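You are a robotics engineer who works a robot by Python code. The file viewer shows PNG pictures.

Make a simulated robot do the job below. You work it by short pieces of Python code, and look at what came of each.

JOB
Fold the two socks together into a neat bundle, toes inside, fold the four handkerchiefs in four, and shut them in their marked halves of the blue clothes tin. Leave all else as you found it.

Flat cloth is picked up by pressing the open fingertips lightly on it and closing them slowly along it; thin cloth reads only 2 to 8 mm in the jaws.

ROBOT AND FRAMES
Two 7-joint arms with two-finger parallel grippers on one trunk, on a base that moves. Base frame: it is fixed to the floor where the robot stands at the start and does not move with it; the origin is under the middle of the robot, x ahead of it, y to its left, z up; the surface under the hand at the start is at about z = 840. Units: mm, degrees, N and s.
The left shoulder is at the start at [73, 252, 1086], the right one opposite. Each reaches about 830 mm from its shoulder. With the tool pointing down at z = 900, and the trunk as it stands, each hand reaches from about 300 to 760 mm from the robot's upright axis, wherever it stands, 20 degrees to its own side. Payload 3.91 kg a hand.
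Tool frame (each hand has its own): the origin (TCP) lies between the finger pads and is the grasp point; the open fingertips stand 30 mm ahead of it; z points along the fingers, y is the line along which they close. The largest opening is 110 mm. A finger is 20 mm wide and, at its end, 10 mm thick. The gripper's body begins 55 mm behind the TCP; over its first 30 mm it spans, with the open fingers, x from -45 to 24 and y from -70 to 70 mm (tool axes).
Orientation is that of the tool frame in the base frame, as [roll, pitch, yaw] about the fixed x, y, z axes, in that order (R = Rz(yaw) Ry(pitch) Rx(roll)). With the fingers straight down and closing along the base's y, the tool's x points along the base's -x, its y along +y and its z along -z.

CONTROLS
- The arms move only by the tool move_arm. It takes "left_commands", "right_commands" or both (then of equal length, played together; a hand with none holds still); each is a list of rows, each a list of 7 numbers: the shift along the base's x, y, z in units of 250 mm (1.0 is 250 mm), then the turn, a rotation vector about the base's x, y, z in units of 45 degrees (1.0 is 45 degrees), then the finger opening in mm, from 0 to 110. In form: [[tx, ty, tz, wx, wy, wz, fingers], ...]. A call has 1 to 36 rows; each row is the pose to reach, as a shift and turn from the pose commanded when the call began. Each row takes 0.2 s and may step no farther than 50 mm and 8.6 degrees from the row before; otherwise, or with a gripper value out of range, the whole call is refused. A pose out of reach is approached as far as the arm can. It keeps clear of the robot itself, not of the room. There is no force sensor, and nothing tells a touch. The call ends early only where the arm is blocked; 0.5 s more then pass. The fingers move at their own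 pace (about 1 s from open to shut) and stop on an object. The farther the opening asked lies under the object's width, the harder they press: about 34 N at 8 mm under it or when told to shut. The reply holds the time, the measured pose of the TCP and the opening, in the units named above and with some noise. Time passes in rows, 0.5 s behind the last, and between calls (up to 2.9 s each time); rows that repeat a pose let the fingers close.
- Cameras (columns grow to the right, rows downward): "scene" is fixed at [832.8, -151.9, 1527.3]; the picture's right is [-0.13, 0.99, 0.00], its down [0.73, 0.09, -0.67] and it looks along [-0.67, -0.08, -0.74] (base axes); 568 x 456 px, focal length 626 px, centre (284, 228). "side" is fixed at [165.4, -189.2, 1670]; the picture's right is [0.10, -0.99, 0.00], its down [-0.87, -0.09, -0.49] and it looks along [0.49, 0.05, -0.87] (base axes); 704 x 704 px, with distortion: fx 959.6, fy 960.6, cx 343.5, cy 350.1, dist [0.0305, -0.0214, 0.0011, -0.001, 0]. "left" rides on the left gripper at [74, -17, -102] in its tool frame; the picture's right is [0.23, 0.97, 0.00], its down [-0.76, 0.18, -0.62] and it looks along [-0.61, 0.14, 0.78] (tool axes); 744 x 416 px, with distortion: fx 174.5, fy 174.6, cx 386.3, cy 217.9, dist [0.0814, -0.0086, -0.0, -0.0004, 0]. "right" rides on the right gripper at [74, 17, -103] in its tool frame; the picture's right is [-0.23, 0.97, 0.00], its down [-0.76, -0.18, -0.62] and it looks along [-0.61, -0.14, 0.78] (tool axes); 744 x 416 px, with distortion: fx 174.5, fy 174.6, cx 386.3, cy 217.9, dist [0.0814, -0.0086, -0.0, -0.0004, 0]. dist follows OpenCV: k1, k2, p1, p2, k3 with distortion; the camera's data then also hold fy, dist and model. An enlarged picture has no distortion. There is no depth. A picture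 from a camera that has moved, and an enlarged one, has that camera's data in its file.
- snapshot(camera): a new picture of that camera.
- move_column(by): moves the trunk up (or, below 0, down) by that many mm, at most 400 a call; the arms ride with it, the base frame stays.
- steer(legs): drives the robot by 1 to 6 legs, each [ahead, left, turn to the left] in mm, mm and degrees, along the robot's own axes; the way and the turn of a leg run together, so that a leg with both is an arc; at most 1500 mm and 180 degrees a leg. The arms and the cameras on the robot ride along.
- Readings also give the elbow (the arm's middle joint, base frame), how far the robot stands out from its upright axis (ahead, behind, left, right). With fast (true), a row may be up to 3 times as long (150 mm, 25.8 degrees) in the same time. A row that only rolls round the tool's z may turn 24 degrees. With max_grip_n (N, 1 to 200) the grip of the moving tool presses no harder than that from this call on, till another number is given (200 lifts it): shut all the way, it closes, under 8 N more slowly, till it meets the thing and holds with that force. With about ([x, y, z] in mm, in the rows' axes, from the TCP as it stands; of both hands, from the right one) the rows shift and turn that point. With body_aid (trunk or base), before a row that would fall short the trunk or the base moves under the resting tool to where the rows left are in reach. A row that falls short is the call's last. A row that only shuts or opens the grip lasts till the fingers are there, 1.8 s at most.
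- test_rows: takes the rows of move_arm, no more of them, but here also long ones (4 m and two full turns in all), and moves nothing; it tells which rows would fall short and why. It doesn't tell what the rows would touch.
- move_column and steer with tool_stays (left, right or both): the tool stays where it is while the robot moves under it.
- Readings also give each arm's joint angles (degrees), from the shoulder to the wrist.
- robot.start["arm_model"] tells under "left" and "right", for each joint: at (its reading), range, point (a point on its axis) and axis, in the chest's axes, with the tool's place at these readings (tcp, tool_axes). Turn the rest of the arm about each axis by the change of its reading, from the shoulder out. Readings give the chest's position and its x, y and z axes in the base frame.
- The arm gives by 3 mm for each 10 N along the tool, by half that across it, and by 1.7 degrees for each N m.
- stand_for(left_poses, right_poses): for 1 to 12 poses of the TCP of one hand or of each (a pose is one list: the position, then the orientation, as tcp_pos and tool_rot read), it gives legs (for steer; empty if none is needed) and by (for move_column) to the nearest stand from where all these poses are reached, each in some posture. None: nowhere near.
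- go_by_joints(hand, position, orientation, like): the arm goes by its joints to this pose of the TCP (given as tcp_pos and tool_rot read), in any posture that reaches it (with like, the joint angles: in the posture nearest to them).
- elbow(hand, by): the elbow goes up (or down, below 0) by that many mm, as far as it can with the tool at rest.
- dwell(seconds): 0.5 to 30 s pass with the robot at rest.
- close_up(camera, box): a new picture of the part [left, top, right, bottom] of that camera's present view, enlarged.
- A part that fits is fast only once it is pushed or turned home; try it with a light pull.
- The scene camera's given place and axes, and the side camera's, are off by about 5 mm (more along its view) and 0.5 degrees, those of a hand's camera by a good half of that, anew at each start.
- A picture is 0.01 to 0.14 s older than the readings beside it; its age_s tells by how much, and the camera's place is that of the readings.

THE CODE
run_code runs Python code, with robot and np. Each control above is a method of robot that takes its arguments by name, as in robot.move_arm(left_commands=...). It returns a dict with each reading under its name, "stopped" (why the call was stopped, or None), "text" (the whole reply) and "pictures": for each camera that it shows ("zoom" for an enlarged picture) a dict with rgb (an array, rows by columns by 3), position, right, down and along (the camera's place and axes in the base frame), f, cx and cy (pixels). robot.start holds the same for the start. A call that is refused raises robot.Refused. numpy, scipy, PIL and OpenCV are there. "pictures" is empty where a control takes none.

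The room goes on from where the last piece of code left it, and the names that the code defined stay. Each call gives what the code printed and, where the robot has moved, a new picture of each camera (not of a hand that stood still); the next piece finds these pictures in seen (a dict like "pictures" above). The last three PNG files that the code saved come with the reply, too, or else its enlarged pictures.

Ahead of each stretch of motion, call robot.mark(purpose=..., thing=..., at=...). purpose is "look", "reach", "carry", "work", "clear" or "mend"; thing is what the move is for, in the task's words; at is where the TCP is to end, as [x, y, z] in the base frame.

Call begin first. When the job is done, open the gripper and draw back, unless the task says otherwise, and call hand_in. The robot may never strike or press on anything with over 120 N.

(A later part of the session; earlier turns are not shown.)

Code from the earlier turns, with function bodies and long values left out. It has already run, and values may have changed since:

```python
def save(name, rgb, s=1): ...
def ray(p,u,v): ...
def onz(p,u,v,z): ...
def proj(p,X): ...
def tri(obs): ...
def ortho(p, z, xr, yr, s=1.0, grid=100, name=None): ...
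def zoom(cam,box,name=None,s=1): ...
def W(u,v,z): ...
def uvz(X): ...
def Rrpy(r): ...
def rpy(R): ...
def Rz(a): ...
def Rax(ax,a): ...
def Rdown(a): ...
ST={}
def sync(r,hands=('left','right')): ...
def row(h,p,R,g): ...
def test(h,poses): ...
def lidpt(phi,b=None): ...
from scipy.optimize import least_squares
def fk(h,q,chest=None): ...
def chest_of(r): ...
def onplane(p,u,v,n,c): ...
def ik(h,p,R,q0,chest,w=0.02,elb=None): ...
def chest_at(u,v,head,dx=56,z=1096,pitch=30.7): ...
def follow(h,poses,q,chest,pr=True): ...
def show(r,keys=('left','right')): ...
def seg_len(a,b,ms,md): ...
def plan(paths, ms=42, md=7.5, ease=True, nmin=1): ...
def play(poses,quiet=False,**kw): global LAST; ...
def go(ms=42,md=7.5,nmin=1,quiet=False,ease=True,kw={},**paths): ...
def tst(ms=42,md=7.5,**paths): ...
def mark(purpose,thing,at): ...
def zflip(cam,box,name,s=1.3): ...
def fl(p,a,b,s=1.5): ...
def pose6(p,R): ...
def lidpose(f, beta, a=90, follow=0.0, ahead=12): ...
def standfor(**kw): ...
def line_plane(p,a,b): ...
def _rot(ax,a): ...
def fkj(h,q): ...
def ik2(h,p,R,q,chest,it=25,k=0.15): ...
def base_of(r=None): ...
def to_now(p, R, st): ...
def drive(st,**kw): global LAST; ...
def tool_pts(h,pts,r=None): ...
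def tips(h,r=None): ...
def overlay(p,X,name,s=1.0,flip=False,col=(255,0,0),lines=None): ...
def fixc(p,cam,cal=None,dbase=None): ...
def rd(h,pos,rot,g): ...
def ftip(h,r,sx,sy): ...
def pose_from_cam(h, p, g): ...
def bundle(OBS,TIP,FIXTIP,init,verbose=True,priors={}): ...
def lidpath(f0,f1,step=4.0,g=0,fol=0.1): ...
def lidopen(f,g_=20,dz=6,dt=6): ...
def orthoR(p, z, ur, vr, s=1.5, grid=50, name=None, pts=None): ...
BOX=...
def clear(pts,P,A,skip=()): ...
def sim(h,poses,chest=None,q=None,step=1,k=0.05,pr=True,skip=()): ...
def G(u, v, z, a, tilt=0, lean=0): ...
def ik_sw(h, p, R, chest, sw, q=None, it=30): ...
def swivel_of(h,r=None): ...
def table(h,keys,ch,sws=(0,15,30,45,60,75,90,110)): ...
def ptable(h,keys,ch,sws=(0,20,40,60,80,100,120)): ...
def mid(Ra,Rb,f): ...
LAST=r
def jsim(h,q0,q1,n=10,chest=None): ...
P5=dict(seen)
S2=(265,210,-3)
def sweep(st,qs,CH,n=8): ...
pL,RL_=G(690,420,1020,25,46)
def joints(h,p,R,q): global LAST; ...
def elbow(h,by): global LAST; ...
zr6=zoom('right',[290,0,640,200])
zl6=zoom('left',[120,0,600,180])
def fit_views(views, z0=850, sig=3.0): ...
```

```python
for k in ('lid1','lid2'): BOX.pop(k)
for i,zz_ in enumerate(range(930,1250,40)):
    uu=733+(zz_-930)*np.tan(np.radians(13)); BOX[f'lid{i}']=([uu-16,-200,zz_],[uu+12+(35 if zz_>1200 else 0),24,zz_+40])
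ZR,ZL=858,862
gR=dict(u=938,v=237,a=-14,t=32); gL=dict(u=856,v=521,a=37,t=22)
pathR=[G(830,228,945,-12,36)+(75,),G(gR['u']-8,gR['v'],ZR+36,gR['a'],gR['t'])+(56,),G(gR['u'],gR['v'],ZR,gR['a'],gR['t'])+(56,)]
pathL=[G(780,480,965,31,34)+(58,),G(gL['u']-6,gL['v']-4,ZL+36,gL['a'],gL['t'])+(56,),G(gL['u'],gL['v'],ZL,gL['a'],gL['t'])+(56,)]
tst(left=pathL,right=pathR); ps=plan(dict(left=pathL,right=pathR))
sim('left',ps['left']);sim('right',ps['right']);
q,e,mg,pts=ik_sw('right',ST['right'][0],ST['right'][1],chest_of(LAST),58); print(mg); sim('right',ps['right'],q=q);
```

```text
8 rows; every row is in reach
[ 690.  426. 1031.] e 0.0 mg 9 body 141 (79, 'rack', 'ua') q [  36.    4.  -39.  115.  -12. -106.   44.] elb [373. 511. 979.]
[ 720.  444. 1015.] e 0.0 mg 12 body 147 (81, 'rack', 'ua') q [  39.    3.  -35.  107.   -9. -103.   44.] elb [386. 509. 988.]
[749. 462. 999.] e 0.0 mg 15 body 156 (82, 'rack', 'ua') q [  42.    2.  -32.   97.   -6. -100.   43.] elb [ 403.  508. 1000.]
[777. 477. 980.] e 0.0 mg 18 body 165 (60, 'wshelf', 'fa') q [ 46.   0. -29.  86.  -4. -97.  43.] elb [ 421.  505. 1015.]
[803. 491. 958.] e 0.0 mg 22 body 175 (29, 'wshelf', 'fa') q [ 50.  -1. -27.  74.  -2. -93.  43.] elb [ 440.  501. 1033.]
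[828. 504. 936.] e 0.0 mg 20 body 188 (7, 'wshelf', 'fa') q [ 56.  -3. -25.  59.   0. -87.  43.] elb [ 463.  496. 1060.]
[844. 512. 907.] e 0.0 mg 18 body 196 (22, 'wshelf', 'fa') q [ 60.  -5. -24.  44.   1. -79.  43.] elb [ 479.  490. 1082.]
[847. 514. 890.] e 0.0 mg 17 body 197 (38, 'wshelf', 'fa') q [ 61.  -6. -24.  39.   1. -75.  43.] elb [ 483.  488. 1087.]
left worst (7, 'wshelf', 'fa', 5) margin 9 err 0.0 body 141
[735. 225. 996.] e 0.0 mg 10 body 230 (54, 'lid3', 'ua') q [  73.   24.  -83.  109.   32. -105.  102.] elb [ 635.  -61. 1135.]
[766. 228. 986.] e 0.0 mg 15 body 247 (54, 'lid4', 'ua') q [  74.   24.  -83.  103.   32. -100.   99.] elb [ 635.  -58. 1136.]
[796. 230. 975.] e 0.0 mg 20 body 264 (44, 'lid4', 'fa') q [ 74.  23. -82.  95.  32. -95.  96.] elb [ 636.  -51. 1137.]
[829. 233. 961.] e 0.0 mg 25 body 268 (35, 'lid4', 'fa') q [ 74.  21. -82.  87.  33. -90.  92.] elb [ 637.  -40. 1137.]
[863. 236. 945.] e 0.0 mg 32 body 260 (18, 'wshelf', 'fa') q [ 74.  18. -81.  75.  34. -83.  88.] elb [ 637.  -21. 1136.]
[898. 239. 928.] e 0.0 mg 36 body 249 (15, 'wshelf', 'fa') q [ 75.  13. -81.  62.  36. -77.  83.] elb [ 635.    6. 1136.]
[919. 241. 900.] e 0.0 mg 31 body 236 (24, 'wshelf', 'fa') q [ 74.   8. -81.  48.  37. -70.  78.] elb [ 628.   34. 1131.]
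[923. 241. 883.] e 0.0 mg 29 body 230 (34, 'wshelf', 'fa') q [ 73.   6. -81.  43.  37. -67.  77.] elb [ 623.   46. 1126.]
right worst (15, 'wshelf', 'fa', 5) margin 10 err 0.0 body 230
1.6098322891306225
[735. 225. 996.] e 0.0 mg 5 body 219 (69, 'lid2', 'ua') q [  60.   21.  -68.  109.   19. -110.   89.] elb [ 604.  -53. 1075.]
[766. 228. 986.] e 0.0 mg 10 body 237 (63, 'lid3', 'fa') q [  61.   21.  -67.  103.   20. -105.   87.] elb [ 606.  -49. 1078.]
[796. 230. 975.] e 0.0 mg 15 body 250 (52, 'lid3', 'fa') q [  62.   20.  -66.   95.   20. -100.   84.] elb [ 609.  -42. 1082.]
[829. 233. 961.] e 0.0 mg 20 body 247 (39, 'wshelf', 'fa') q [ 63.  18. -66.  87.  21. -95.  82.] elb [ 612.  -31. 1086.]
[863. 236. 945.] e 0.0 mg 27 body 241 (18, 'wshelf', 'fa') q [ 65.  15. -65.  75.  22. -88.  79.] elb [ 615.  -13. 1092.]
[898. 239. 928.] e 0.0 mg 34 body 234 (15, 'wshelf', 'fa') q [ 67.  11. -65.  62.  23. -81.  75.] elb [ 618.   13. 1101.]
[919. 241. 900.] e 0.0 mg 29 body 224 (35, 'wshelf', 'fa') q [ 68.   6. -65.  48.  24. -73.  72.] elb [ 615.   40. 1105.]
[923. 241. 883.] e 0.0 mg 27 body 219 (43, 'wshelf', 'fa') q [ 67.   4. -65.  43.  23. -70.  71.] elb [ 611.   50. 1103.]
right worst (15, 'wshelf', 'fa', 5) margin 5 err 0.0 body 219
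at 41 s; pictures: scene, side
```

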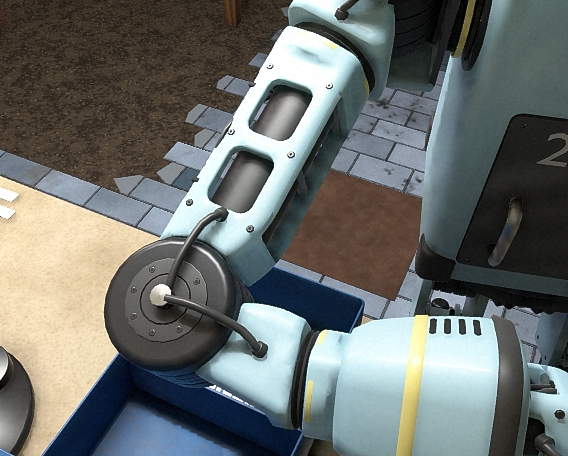

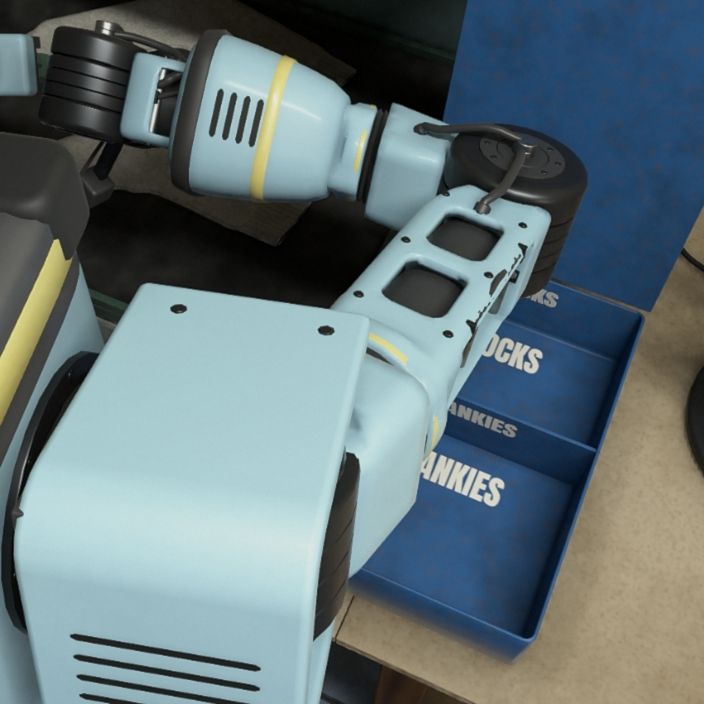

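```python
def stat(hs=('left','right')):
    for h in hs:
        P,A,pts=fk(h,LAST[h+'_joint angles'],chest_of(LAST)); tp=uvz(tool_pts(h,[[0,0,30]])[0]); tc=uvz(ST[h][0]+ST[h][1].as_matrix()[:,2]*30)
        print(h,'tip',tp,'tip-cmd',tp-tc,clear(pts,P,A),'sw',round(swivel_of(h)),'g',LAST[h+'_grip_width'])
pathR=[G(835,228,915,-12,37)+(70,),G(gR['u']-4,gR['v'],ZR+28,gR['a'],gR['t'])+(56,)]
pathL=[G(780,480,925,31,32)+(58,),G(gL['u']-3,gL['v']-2,ZL+26,gL['a'],gL['t'])+(56,)]
ps=plan(dict(left=pathL,right=pathR),ms=34); sim('left',ps['left'],step=0);sim('right',ps['right'],step=0)
mark('reach','the far sock, cuff and toe',G(gR['u'],gR['v'],ZR,gR['a'],gR['t'])[0])
r=play(ps); stat()
```

```text
left worst (13, 'wshelf', 'fa', 8) margin 9 err 0.0 body 139
right worst (17, 'wshelf', 'fa', 8) margin 10 err 0.0 body 227
t 43.7 stopped None base [310.5, 125.2, -3.4] chest [296.7, 124.4, 1261.4] travel [-513.0, 2.0] out [680.0, 280.0, 310.0, 350.0]
left uvz [843.8 512.7 915.8] cmd [844.  512.2 915.8] rot [180.0, 22.0, -161.2] g 56.6 elb [ 479.  492. 1081.] q [ 60.  -5. -23.  46.   1. -81.  43.]
right uvz [918.3 241.5 911.4] cmd [918.6 240.8 911.4] rot [-179.6, 32.0, 148.2] g 55.9 elb [ 631.   31. 1135.] q [ 75.   9. -80.  51.  37. -72.  78.]
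left tip [852.8 519.5 888. ] tip-cmd [-0.2  0.5 -0. ] (14, 'wshelf', 'fa') sw 16 g 56.6
right tip [933.7 237.6 886. ] tip-cmd [-0.3  0.6 -0. ] (18, 'wshelf', 'fa') sw 75 g 55.9
at 44 s; pictures: scene, right, left, side
```

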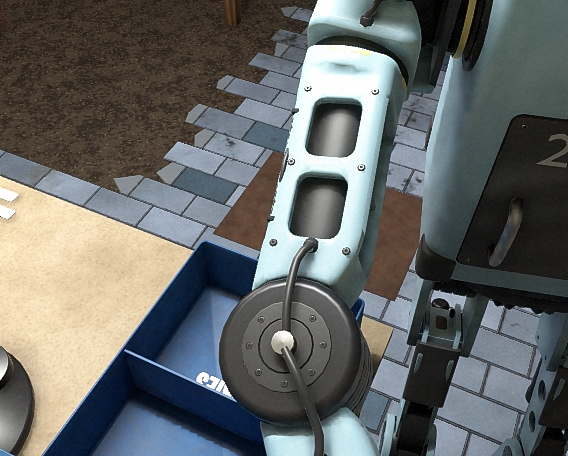

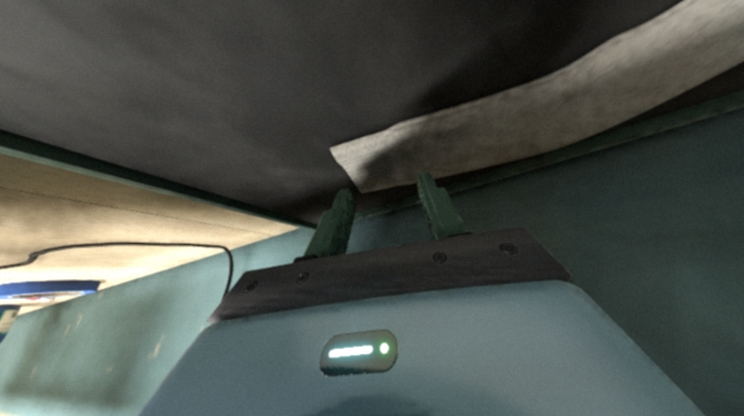

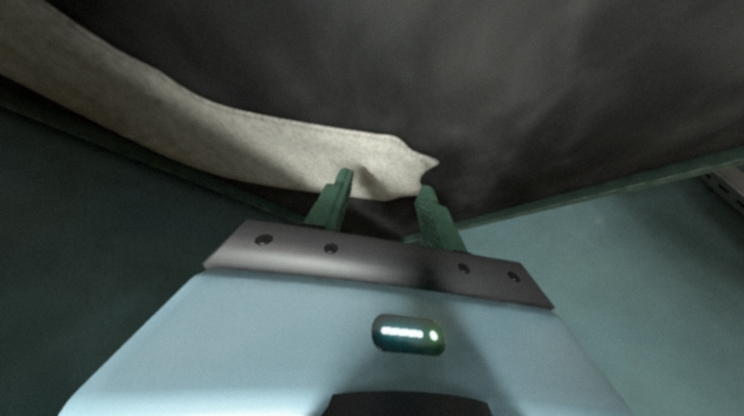

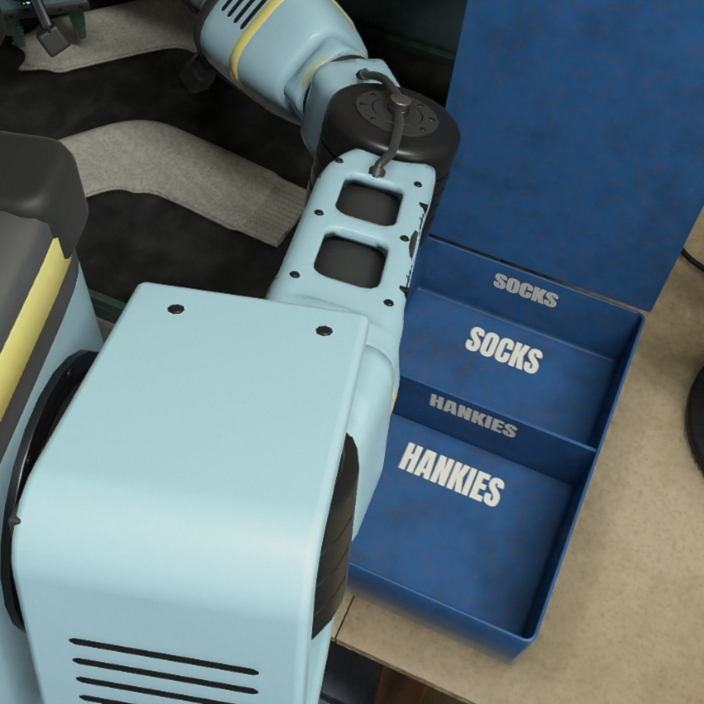

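```python
P7=dict(seen)
zr7=zoom('right',[300,90,560,220]); zl7=zoom('left',[230,90,470,220])
def tipsuv(h): return uvz(tips(h))
orthoR(fixc(zr7,'right'),858,(850,1030),(160,380),4,20,'a.png',tipsuv('right'))
orthoR(fixc(zl7,'left'),860,(770,950),(400,620),4,20,'b.png',tipsuv('left'))
print(uvz(fixc(zr7,'right')['position']),uvz(fixc(zl7,'left')['position']),uvz(fixc(zr6,'right')['position']),uvz(fixc(zl6,'left')['position']))
```

```text
[808.6 288.5 958.9] [770.5 434.3 985.2] [ 602.   264.8 1037.1] [ 567.1  346.6 1060.3]
at 44 s; pictures: a.png, b.png
```

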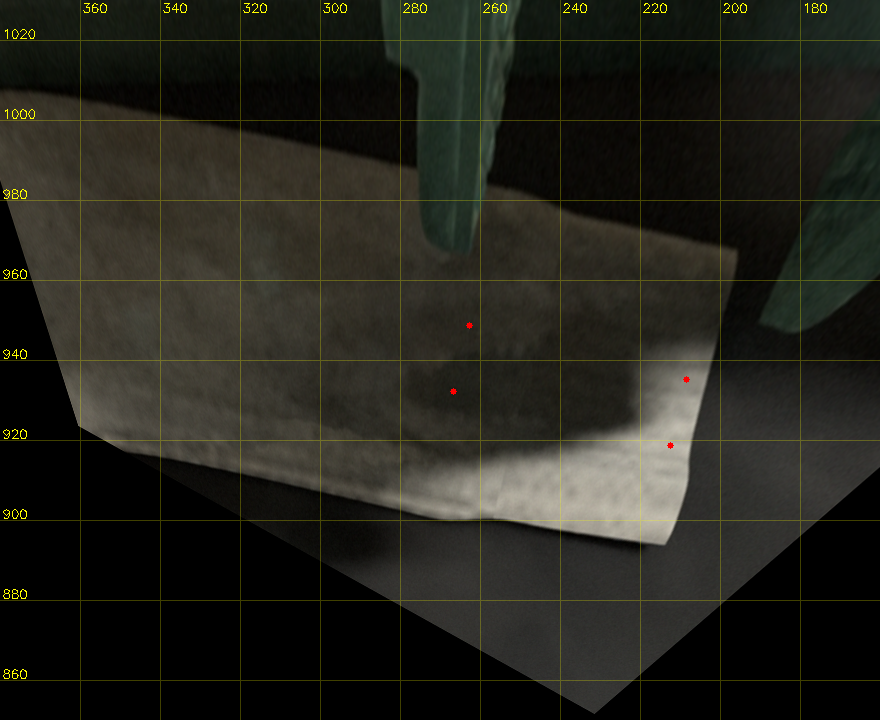

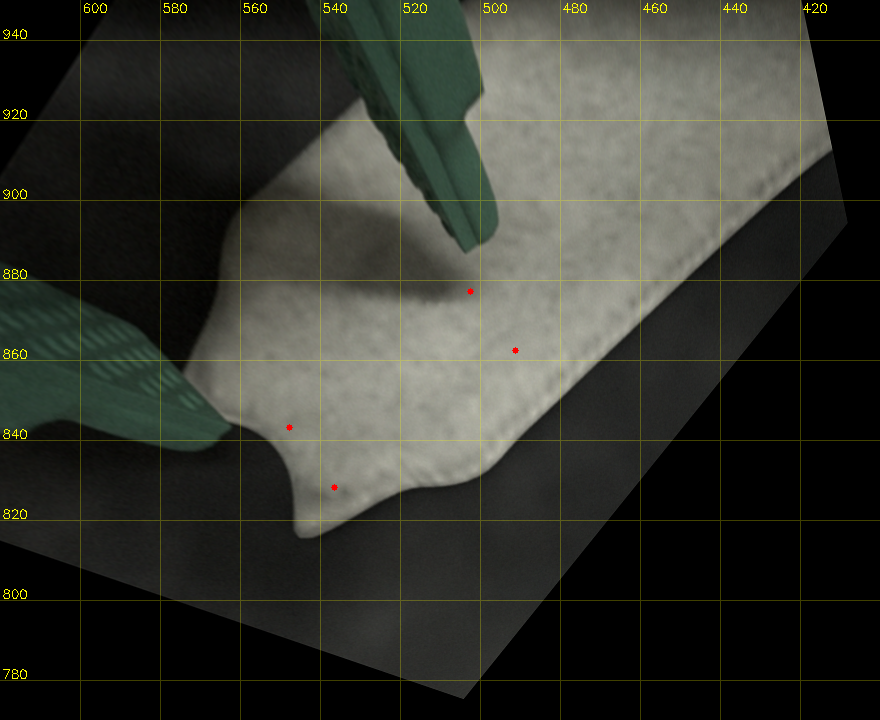

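```python
def GZ(u,v,zlow,a,t,g_):
    # zlow: height of the fingertips' lowest edge
    return G(u,v,zlow+10*abs(np.sin(np.radians(t))),a,t)+(g_,)
gR=dict(u=942,v=241,a=-14,t=32); gL=dict(u=865,v=523,a=39,t=23)
def at_(gd,z,g_): return GZ(gd['u'],gd['v'],z,gd['a'],gd['t'],g_)
ps=dict(left=[at_(gL,z,56) for z in (874,864,857,853,851)],right=[at_(gR,z,56) for z in (872,863,857,853,851)])
r=play(ps,max_grip_n=200); stat()
def look(hs=('right','left'),box=(300,110,480,230),s=1.2):
    out={}
    for h,n in zip(hs,'ab'):
        out[h]=zflip(h,list(box),n+'.png',s)
    return out
look();
```

```text
t 44.9 stopped None base [310.4, 125.3, -3.4] chest [295.0, 124.5, 1261.6] travel [-513.0, 2.0] out [690.0, 280.0, 310.0, 320.0]
left uvz [855.9 516.7 887.5] cmd [855.9 515.6 882.5] rot [-179.4, 23.3, -159.0] g 56.4 elb [ 491.  482. 1102.] q [ 64.  -7. -23.  32.  -0. -71.  46.]
right uvz [926.  245.5 882.9] cmd [926.6 244.8 881.7] rot [-179.5, 32.1, 148.2] g 55.9 elb [ 620.   60. 1127.] q [ 73.   4. -80.  39.  36. -65.  75.]
left tip [865.3 523.9 859.9] tip-cmd [0.3 0.9 5. ] (41, 'wshelf', 'fa') sw 16 g 56.4
right tip [941.5 241.5 857.5] tip-cmd [-0.5  0.5  1.2] (33, 'wshelf', 'fa') sw 74 g 55.9
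at 45 s; pictures: scene, right, left, side, a.png, b.png
```

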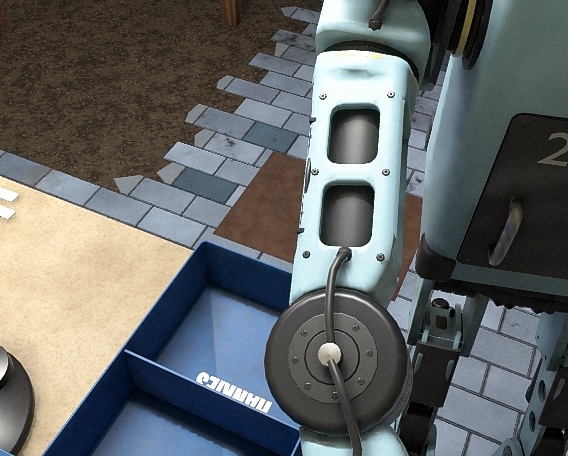

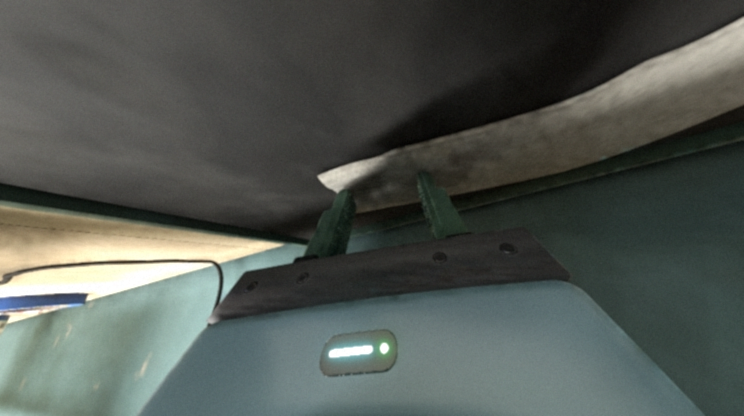

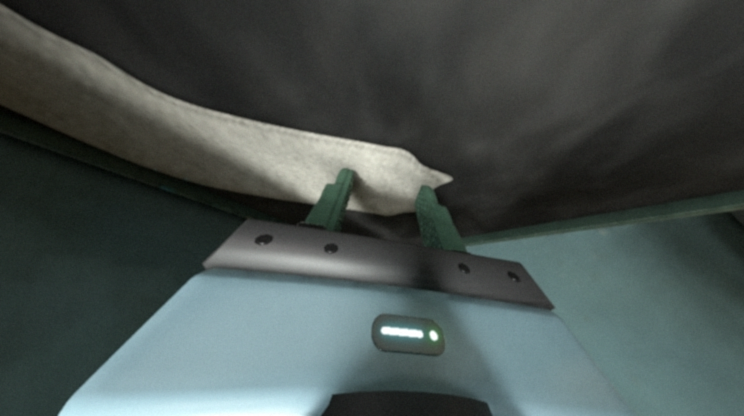

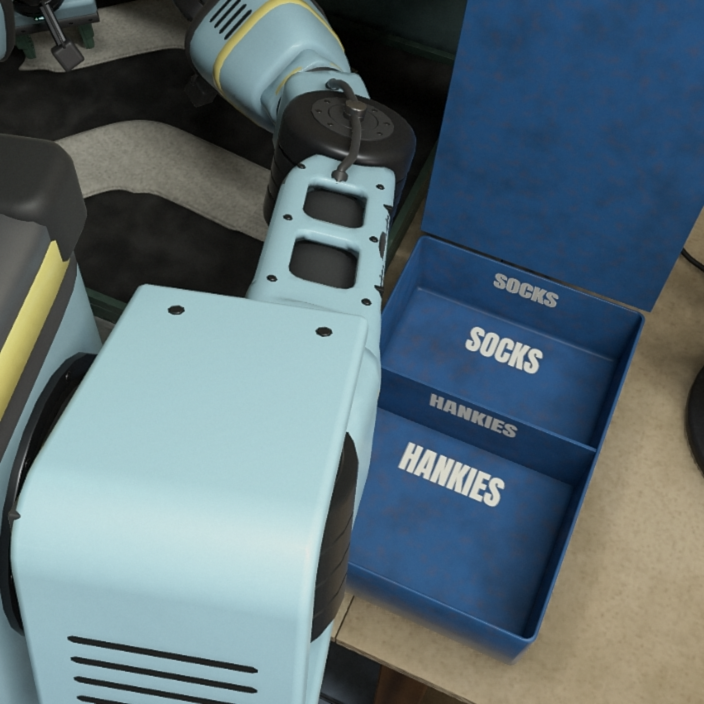

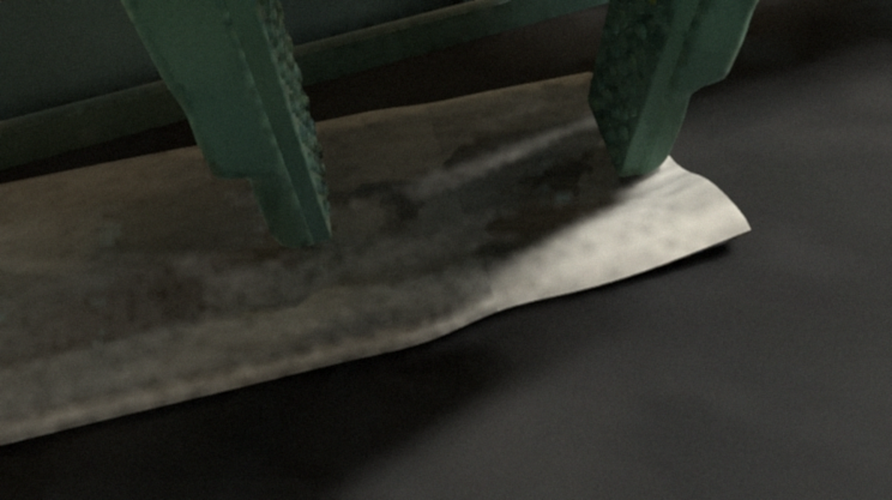

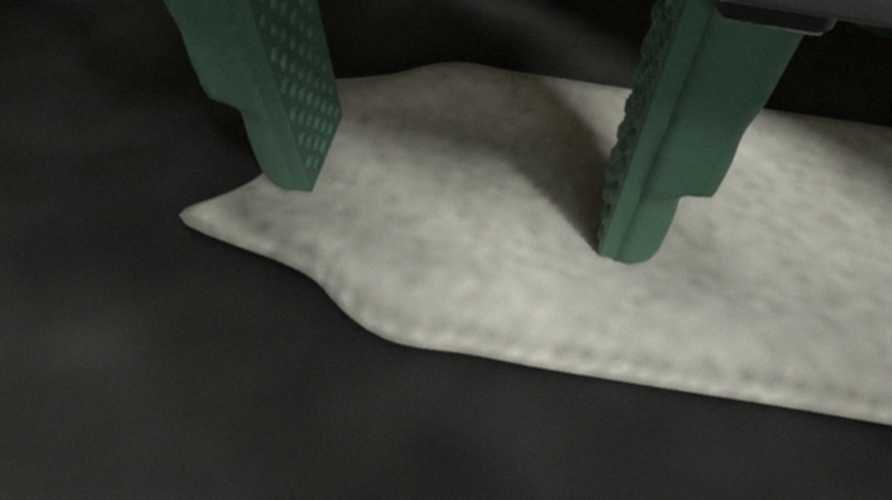

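```python
def pinch_rows(gd,z,g0,side,n=8,gend=0):
    # side: +1 the +y finger stays, -1 the -y finger stays, 0 both move
    out=[]
    for g_ in list(np.linspace(g0,8,n+1)[1:])+[gend,gend]:
        p,R,_=at_(gd,z,g_); out.append((p+R.as_matrix()[:,1]*side*(g0-max(g_,6))/2,R,float(g_)))
    return out
r=play(dict(left=pinch_rows(gL,853.5,56,-1),right=pinch_rows(gR,850,56,1))); stat(); look();
```

```text
!! time_s: 49.1
left_tcp_pos: [979.4, 204.3, 887.4]
left_tool_rot: [-179.6, 23.4, -159.2]
left_grip_width: 8.0
left_joint angles: [70.5, -11.6, -21.4, 17.5, -2.5, -63.8, 46.9]
left_elbow: [628.1, 279.1, 1139.0]
left hand out of reach, approached as far as the arm can: row 8 (row 8: the arm is stretched; short by 5.0 mm and 0.0 degrees)
right_tcp_pos: [969.1, -35.8, 882.5]
right_tool_rot: [-179.8, 32.3, 147.9]
right_grip_width: 7.5
right_joint angles: [74.6, -5.5, -80.6, 23.1, 38.6, -59.9, 71.2]
right_elbow: [609.1, -84.9, 1138.0]
left joints allow a turn about the tool's z of: [220.0, -120.0]
right joints allow a turn about the tool's z of: [100.0, -240.0]
trunk travel left (down, up): [-513.0, 2.0]
robot x, y, heading: [310.5, 125.2, -3.4]
stands out: [690.0, 280.0, 320.0, 310.0]
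chest position: [295.1, 124.2, 1261.7]
chest axes: [[0.9905, -0.0587, -0.1243], [0.0592, 0.9982, 0.0002], [0.124, -0.0075, 0.9922]]
left tip [876.  507.3 859.9] tip-cmd [0. 0. 0.] (41, 'wshelf', 'fa') sw 15 g 8.0
right tip [947.3 264.7 857.1] tip-cmd [0. 0. 0.] (32, 'wshelf', 'fa') sw 74 g 7.5
at 50 s; pictures: scene, right, left, side, a.png, b.png
```

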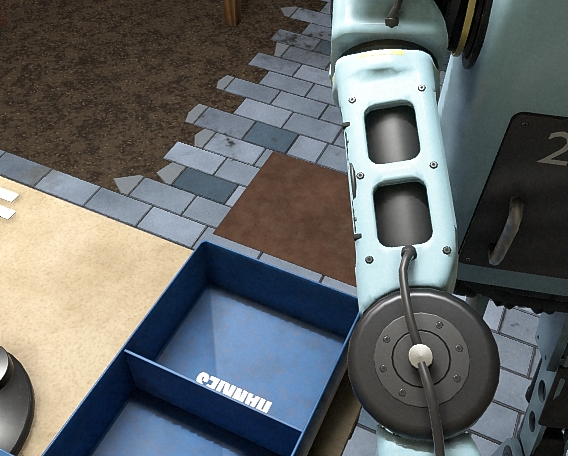

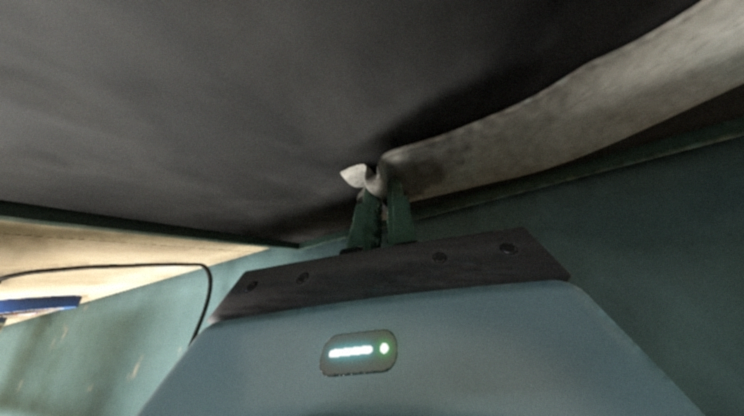

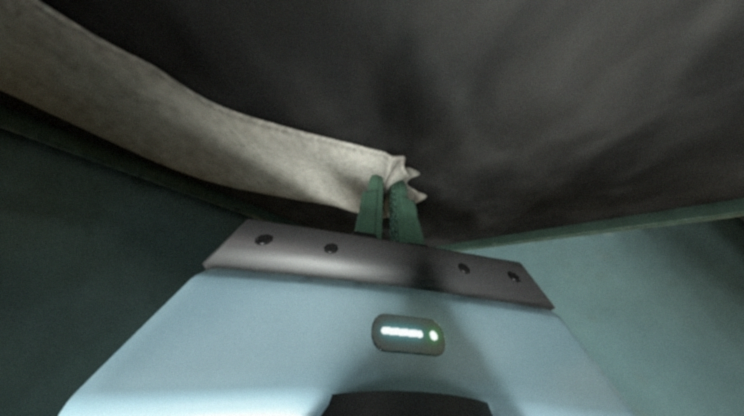

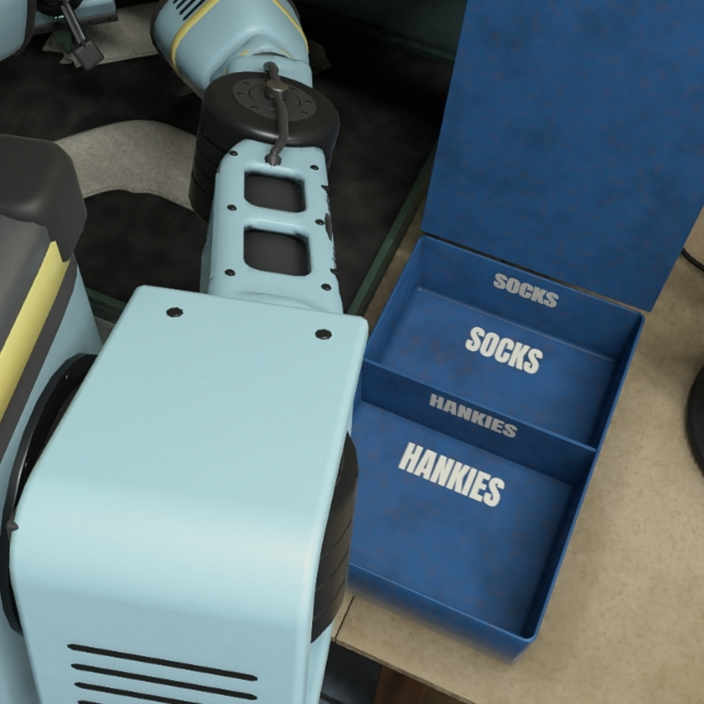

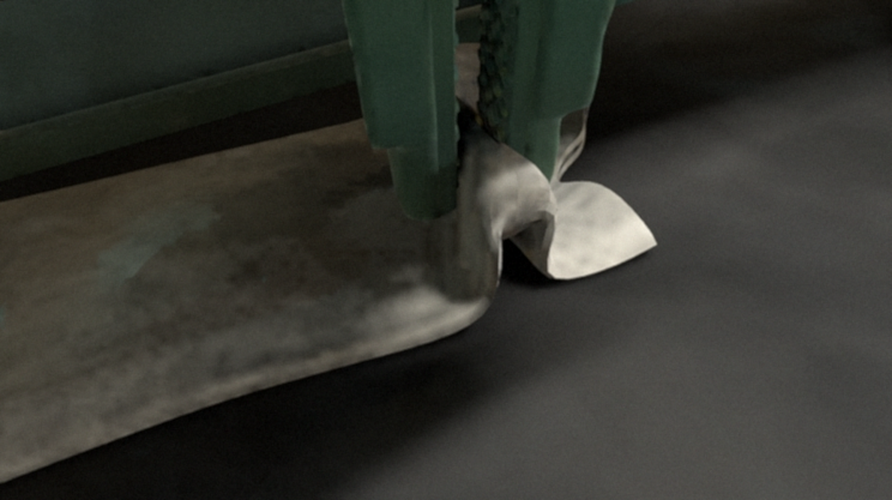

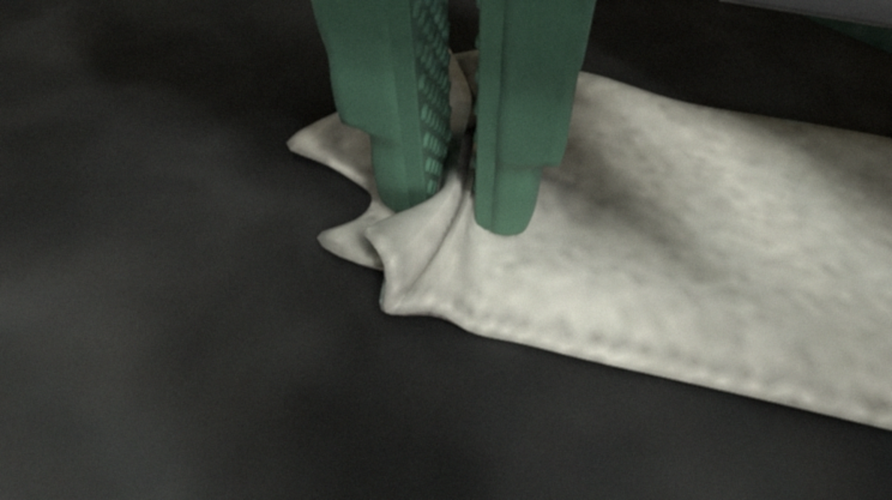

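```python
def tipof(h): return uvz(ST[h][0]+ST[h][1].as_matrix()[:,2]*30)
tR0,tL0=tipof('right'),tipof('left'); tR1=np.array([755.3,229,0]); tL1=np.array([652,459,0.])
def cw(f,dz,dt=0,dtl=None):
    a=tR0+(tR1-tR0)*f; b=tL0+(tL1-tL0)*f
    return G(b[0],b[1],tL0[2]+dz,39+7.7*f,23+(dt if dtl is None else dtl))+(0,),G(a[0],a[1],tR0[2]+dz,-14+7.7*f,32+dt)+(0,)
wps=[cw(.05,7,1),cw(.2,22,4),cw(.45,50,3,6),cw(.72,52,-2,6),cw(.93,24,-5,3)]
pathL=[w[0] for w in wps]; pathR=[w[1] for w in wps]
tst(left=pathL,right=pathR); ps=plan(dict(left=pathL,right=pathR),ms=20)
sim('left',ps['left'],step=2);sim('right',ps['right'],step=2);
```

```text
7 rows; every row is in reach
[858. 498. 893.] e 0.0 mg 14 body 197 (36, 'wshelf', 'fa') q [ 64.  -9. -23.  32.  -3. -72.  47.] elb [ 492.  469. 1105.]
[823. 489. 908.] e 0.0 mg 17 body 173 (39, 'wshelf', 'fa') q [ 53.  -6. -25.  57.  -6. -83.  49.] elb [ 454.  479. 1048.]
[789. 481. 924.] e 0.0 mg 19 body 157 (52, 'wshelf', 'fa') q [ 46.  -4. -27.  72.  -8. -92.  51.] elb [ 428.  483. 1020.]
[754. 473. 936.] e 0.0 mg 17 body 142 (76, 'wshelf', 'fa') q [ 41.  -2. -28.  84. -10. -98.  52.] elb [ 405.  485. 1000.]
[717. 465. 938.] e 0.0 mg 12 body 125 (106, 'rack', 'ua') q [  36.   -1.  -29.   93.  -12. -103.   53.] elb [380. 484. 981.]
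[682. 458. 925.] e 0.0 mg 9 body 106 (110, 'rack', 'ua') q [  31.   -1.  -29.   99.  -13. -106.   54.] elb [353. 480. 965.]
[659. 453. 911.] e 0.0 mg 9 body 91 (114, 'cab', 'fa') q [  26.   -1.  -29.  103.  -14. -106.   54.] elb [332. 474. 954.]
left worst (35, 'wshelf', 'fa', 1) margin 9 err 0.0 body 91
[924. 267. 888.] e 0.0 mg 22 body 218 (32, 'wshelf', 'fa') q [ 74.  -1. -82.  34.  37. -64.  76.] elb [ 614.   82. 1133.]
[894. 262. 902.] e 0.0 mg 31 body 236 (43, 'wshelf', 'fa') q [ 73.   8. -84.  56.  33. -73.  85.] elb [ 626.   31. 1127.]
[865. 256. 919.] e 0.0 mg 36 body 248 (42, 'wshelf', 'fa') q [ 73.  14. -84.  69.  32. -79.  88.] elb [ 631.    1. 1128.]
[835. 250. 932.] e 0.0 mg 31 body 258 (41, 'lid3', 'fa') q [ 73.  18. -84.  80.  33. -84.  90.] elb [ 633.  -21. 1130.]
[804. 243. 934.] e 0.0 mg 28 body 265 (38, 'lid3', 'fa') q [ 72.  21. -83.  87.  36. -87.  91.] elb [ 632.  -39. 1127.]
[775. 237. 922.] e 0.0 mg 27 body 264 (40, 'lid3', 'fa') q [ 70.  23. -84.  93.  37. -88.  93.] elb [ 627.  -52. 1118.]
[755. 233. 908.] e 0.0 mg 27 body 254 (44, 'lid3', 'fa') q [ 68.  24. -84.  95.  36. -88.  94.] elb [ 622.  -60. 1110.]
right worst (32, 'wshelf', 'fa', 0) margin 22 err 0.0 body 218
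at 50 s; pictures: scene, side
```

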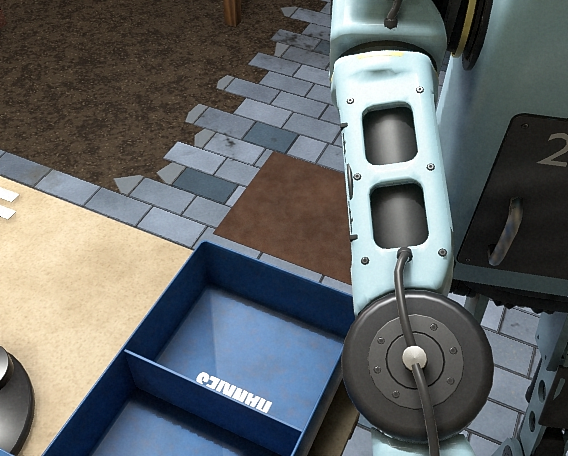

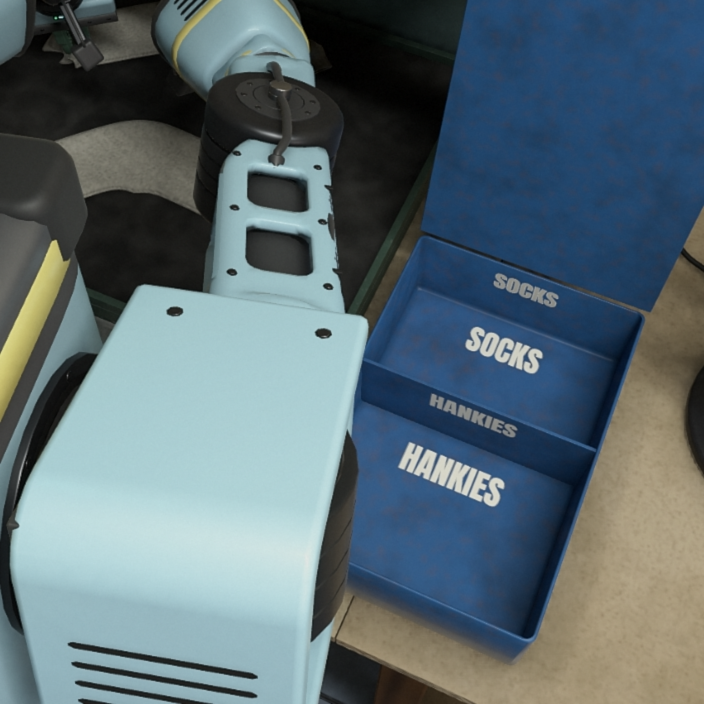

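```python
mark('carry','far sock onto the near sock',G(tR1[0],tR1[1],864,-6,28)[0])
ps=plan(dict(left=pathL[:3],right=pathR[:3]),ms=16)
for h in ps: ps[h]=[(ST[h][0],ST[h][1],0)]+ps[h]
r=play(ps); stat()
def look2(boxR=(280,0,744,260),boxL=(0,0,480,260),s=1.3):
    return zflip('right',list(boxR),'a.png',s),zflip('left',list(boxL),'b.png',s)
look2();
```

```text
t 52.4 stopped None base [310.4, 125.2, -3.4] chest [297.3, 124.4, 1260.9] travel [-513.0, 2.0] out [600.0, 280.0, 310.0, 390.0]
left uvz [764.  476.5 935.4] cmd [764.5 475.8 936.1] rot [179.7, 28.7, -155.8] g 4.1 elb [ 413.  480. 1003.] q [ 42.  -4. -26.  81. -11. -97.  50.]
right uvz [844.9 251.4 930.7] cmd [844.  251.8 931.7] rot [179.7, 35.0, 151.0] g 3.7 elb [ 635.  -17. 1129.] q [ 74.  17. -84.  78.  33. -83.  90.]
left tip [774.5 486.3 909.1] tip-cmd [-0.7  0.7 -0.8] (67, 'wshelf', 'fa') sw 12 g 4.1
right tip [861.8 248.3 906.1] tip-cmd [ 0.9 -0.4 -1. ] (39, 'lid3', 'fa') sw 77 g 3.7
at 53 s; pictures: scene, right, left, side, a.png, b.png
```

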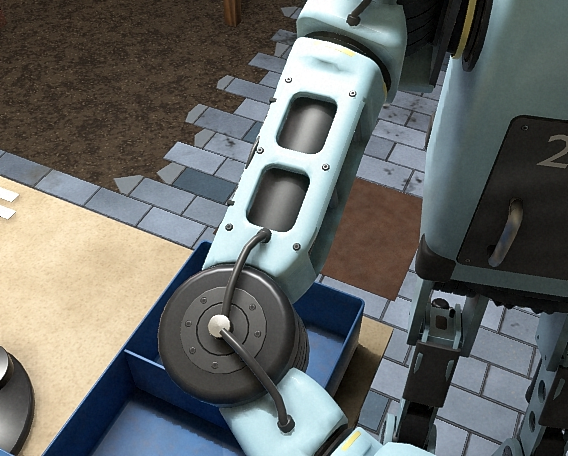

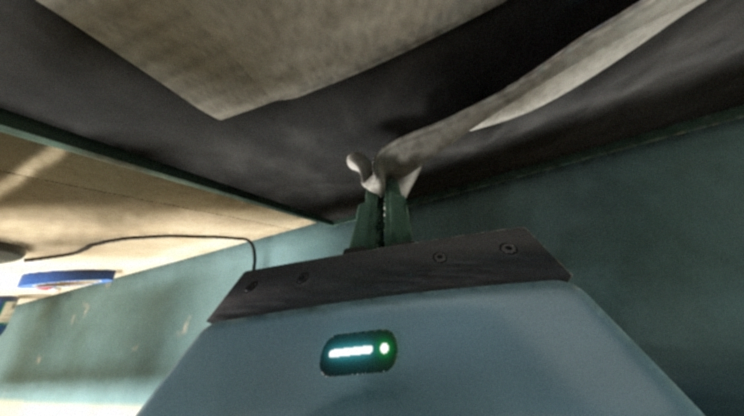

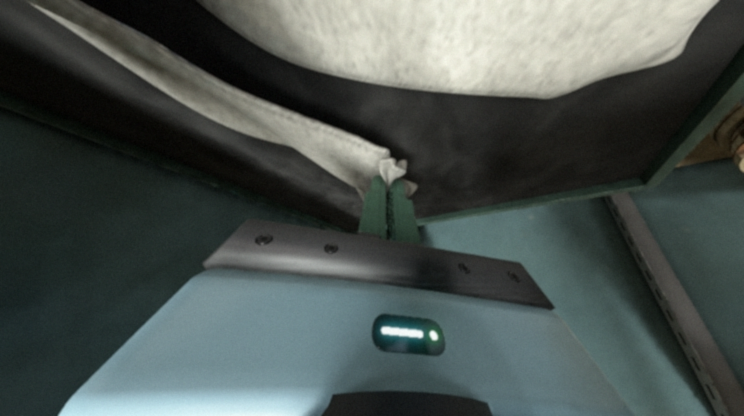

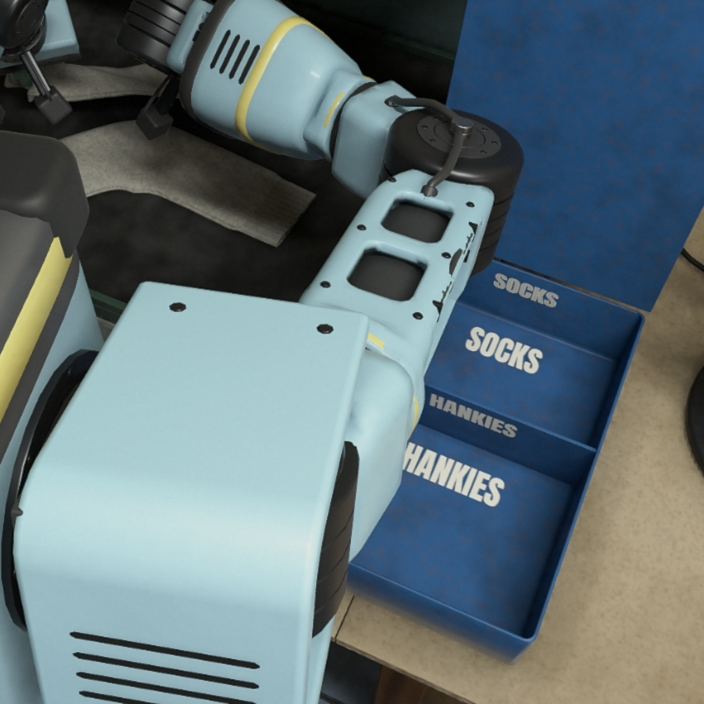

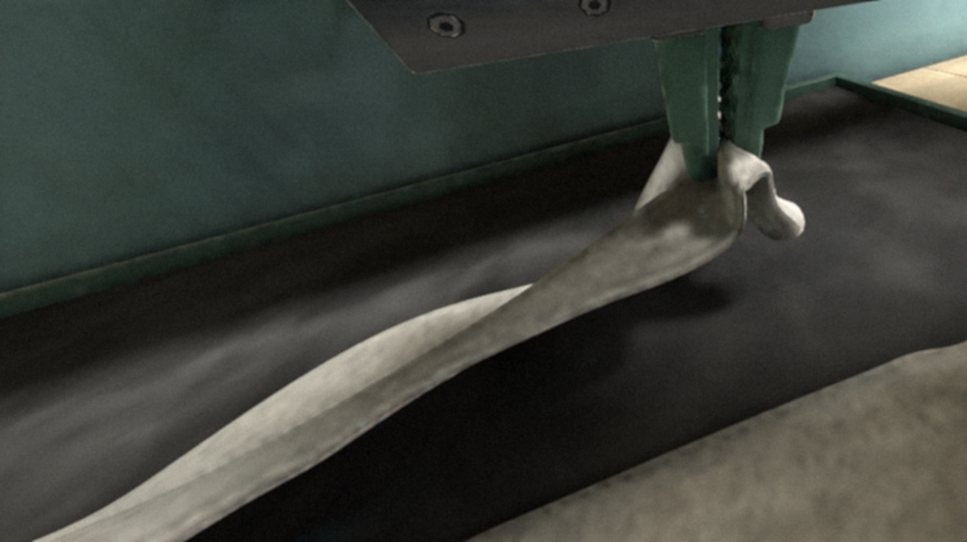

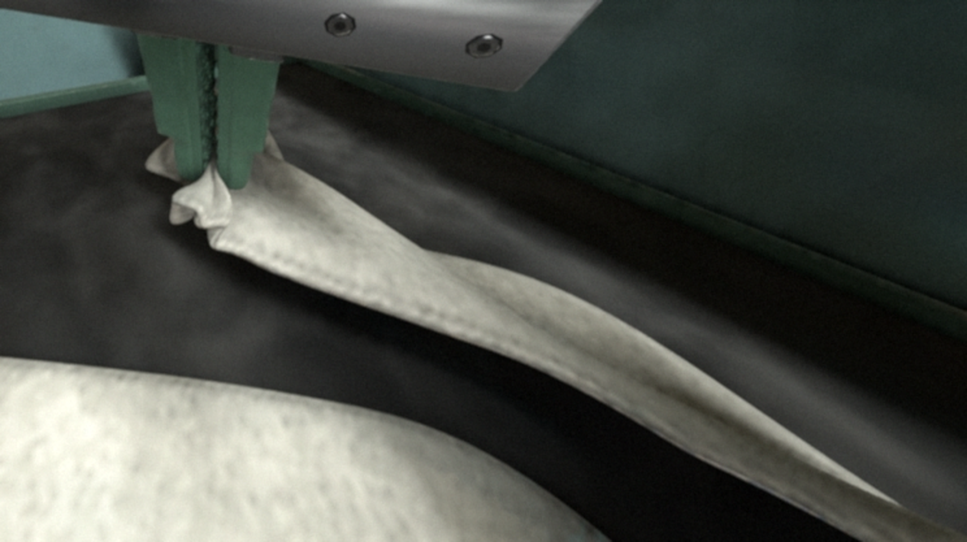

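```python
r=play(plan(dict(left=pathL[3:],right=pathR[3:]),ms=16)); stat()
zR,zL=look2()
```

```text
t 55.0 stopped None base [310.5, 125.3, -3.4] chest [296.5, 124.4, 1261.7] travel [-513.0, 2.0] out [510.0, 280.0, 310.0, 420.0]
left uvz [658.4 453.2 908.9] cmd [658.6 452.9 910.8] rot [179.3, 25.7, -151.8] g 4.1 elb [333. 470. 954.] q [  26.   -2.  -28.  102.  -16. -107.   54.]
right uvz [755.8 233.1 906. ] cmd [755.2 233.1 907.9] rot [179.9, 26.6, 155.1] g 3.7 elb [ 622.  -61. 1107.] q [ 68.  24. -84.  96.  36. -88.  94.]
left tip [667.1 462.9 881.9] tip-cmd [-0.6  0.5 -2. ] (113, 'cab', 'fa') sw 8 g 4.1
right tip [769.1 231.6 879.2] tip-cmd [ 0.4  0.1 -2. ] (43, 'lid3', 'fa') sw 74 g 3.7
at 55 s; pictures: scene, right, left, side, a.png, b.png
```

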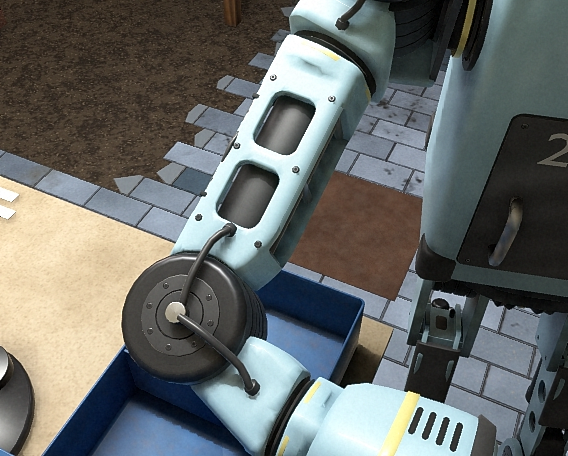

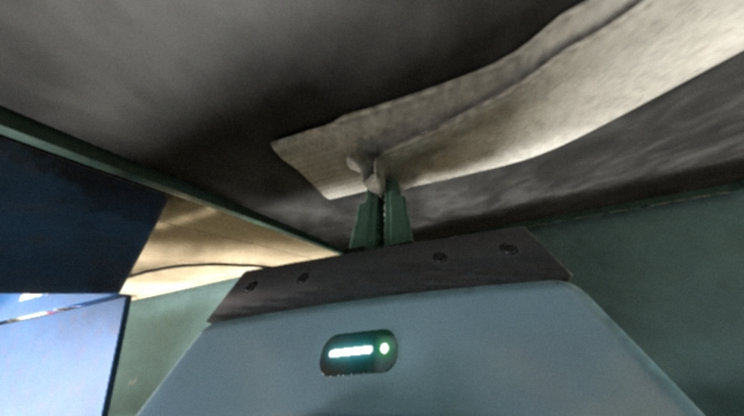

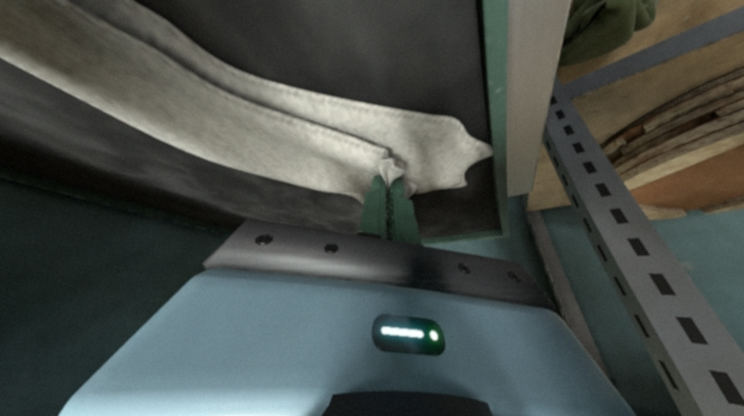

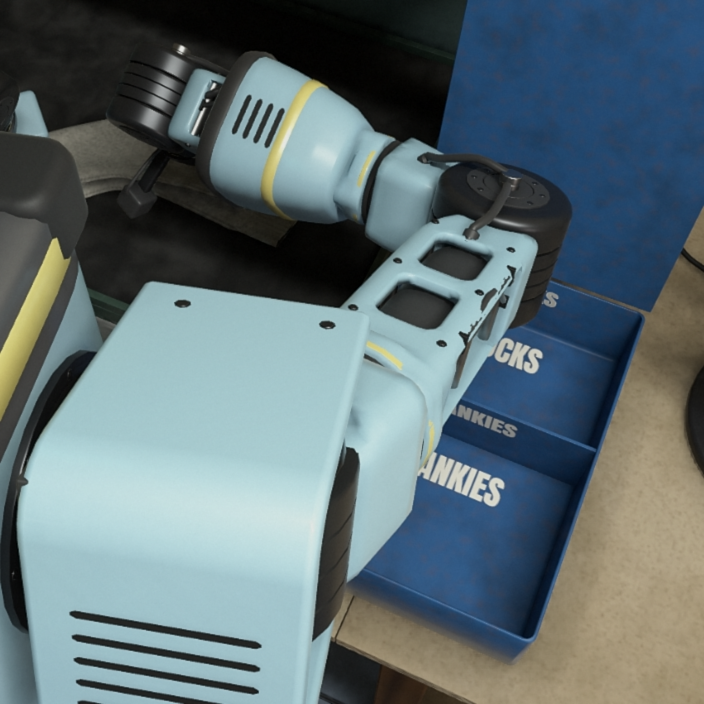

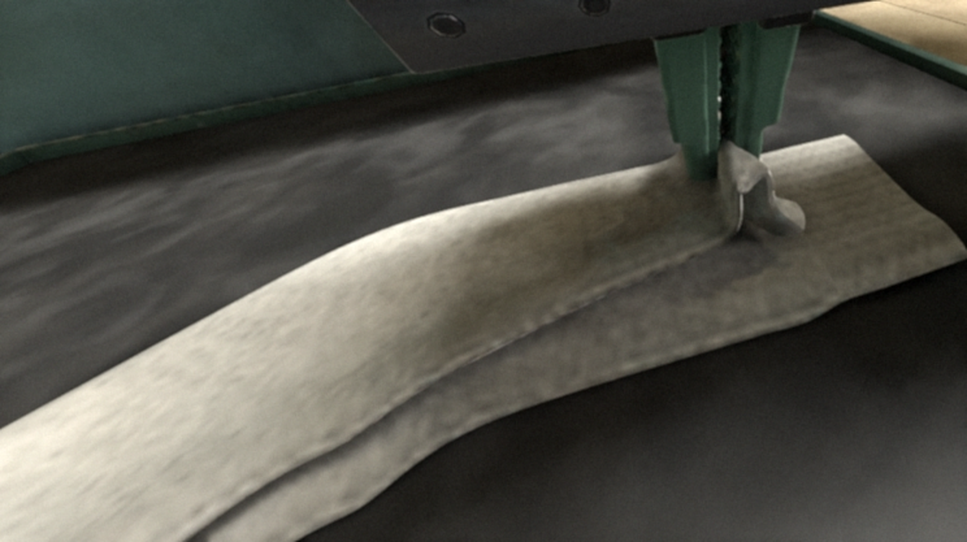

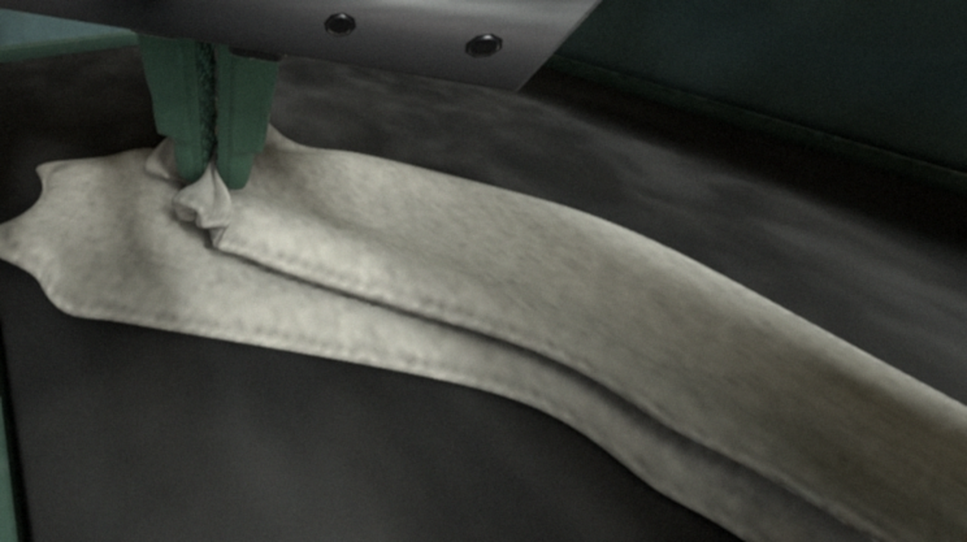

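```python
orthoR(fixc(zR,'right'),859,(640,860),(140,440),3,20,'a.png',tipsuv('right'))
orthoR(fixc(zL,'left'),861,(570,850),(270,560),3,20,'b.png',tipsuv('left'));
```

```text
at 55 s; pictures: a.png, b.png
```

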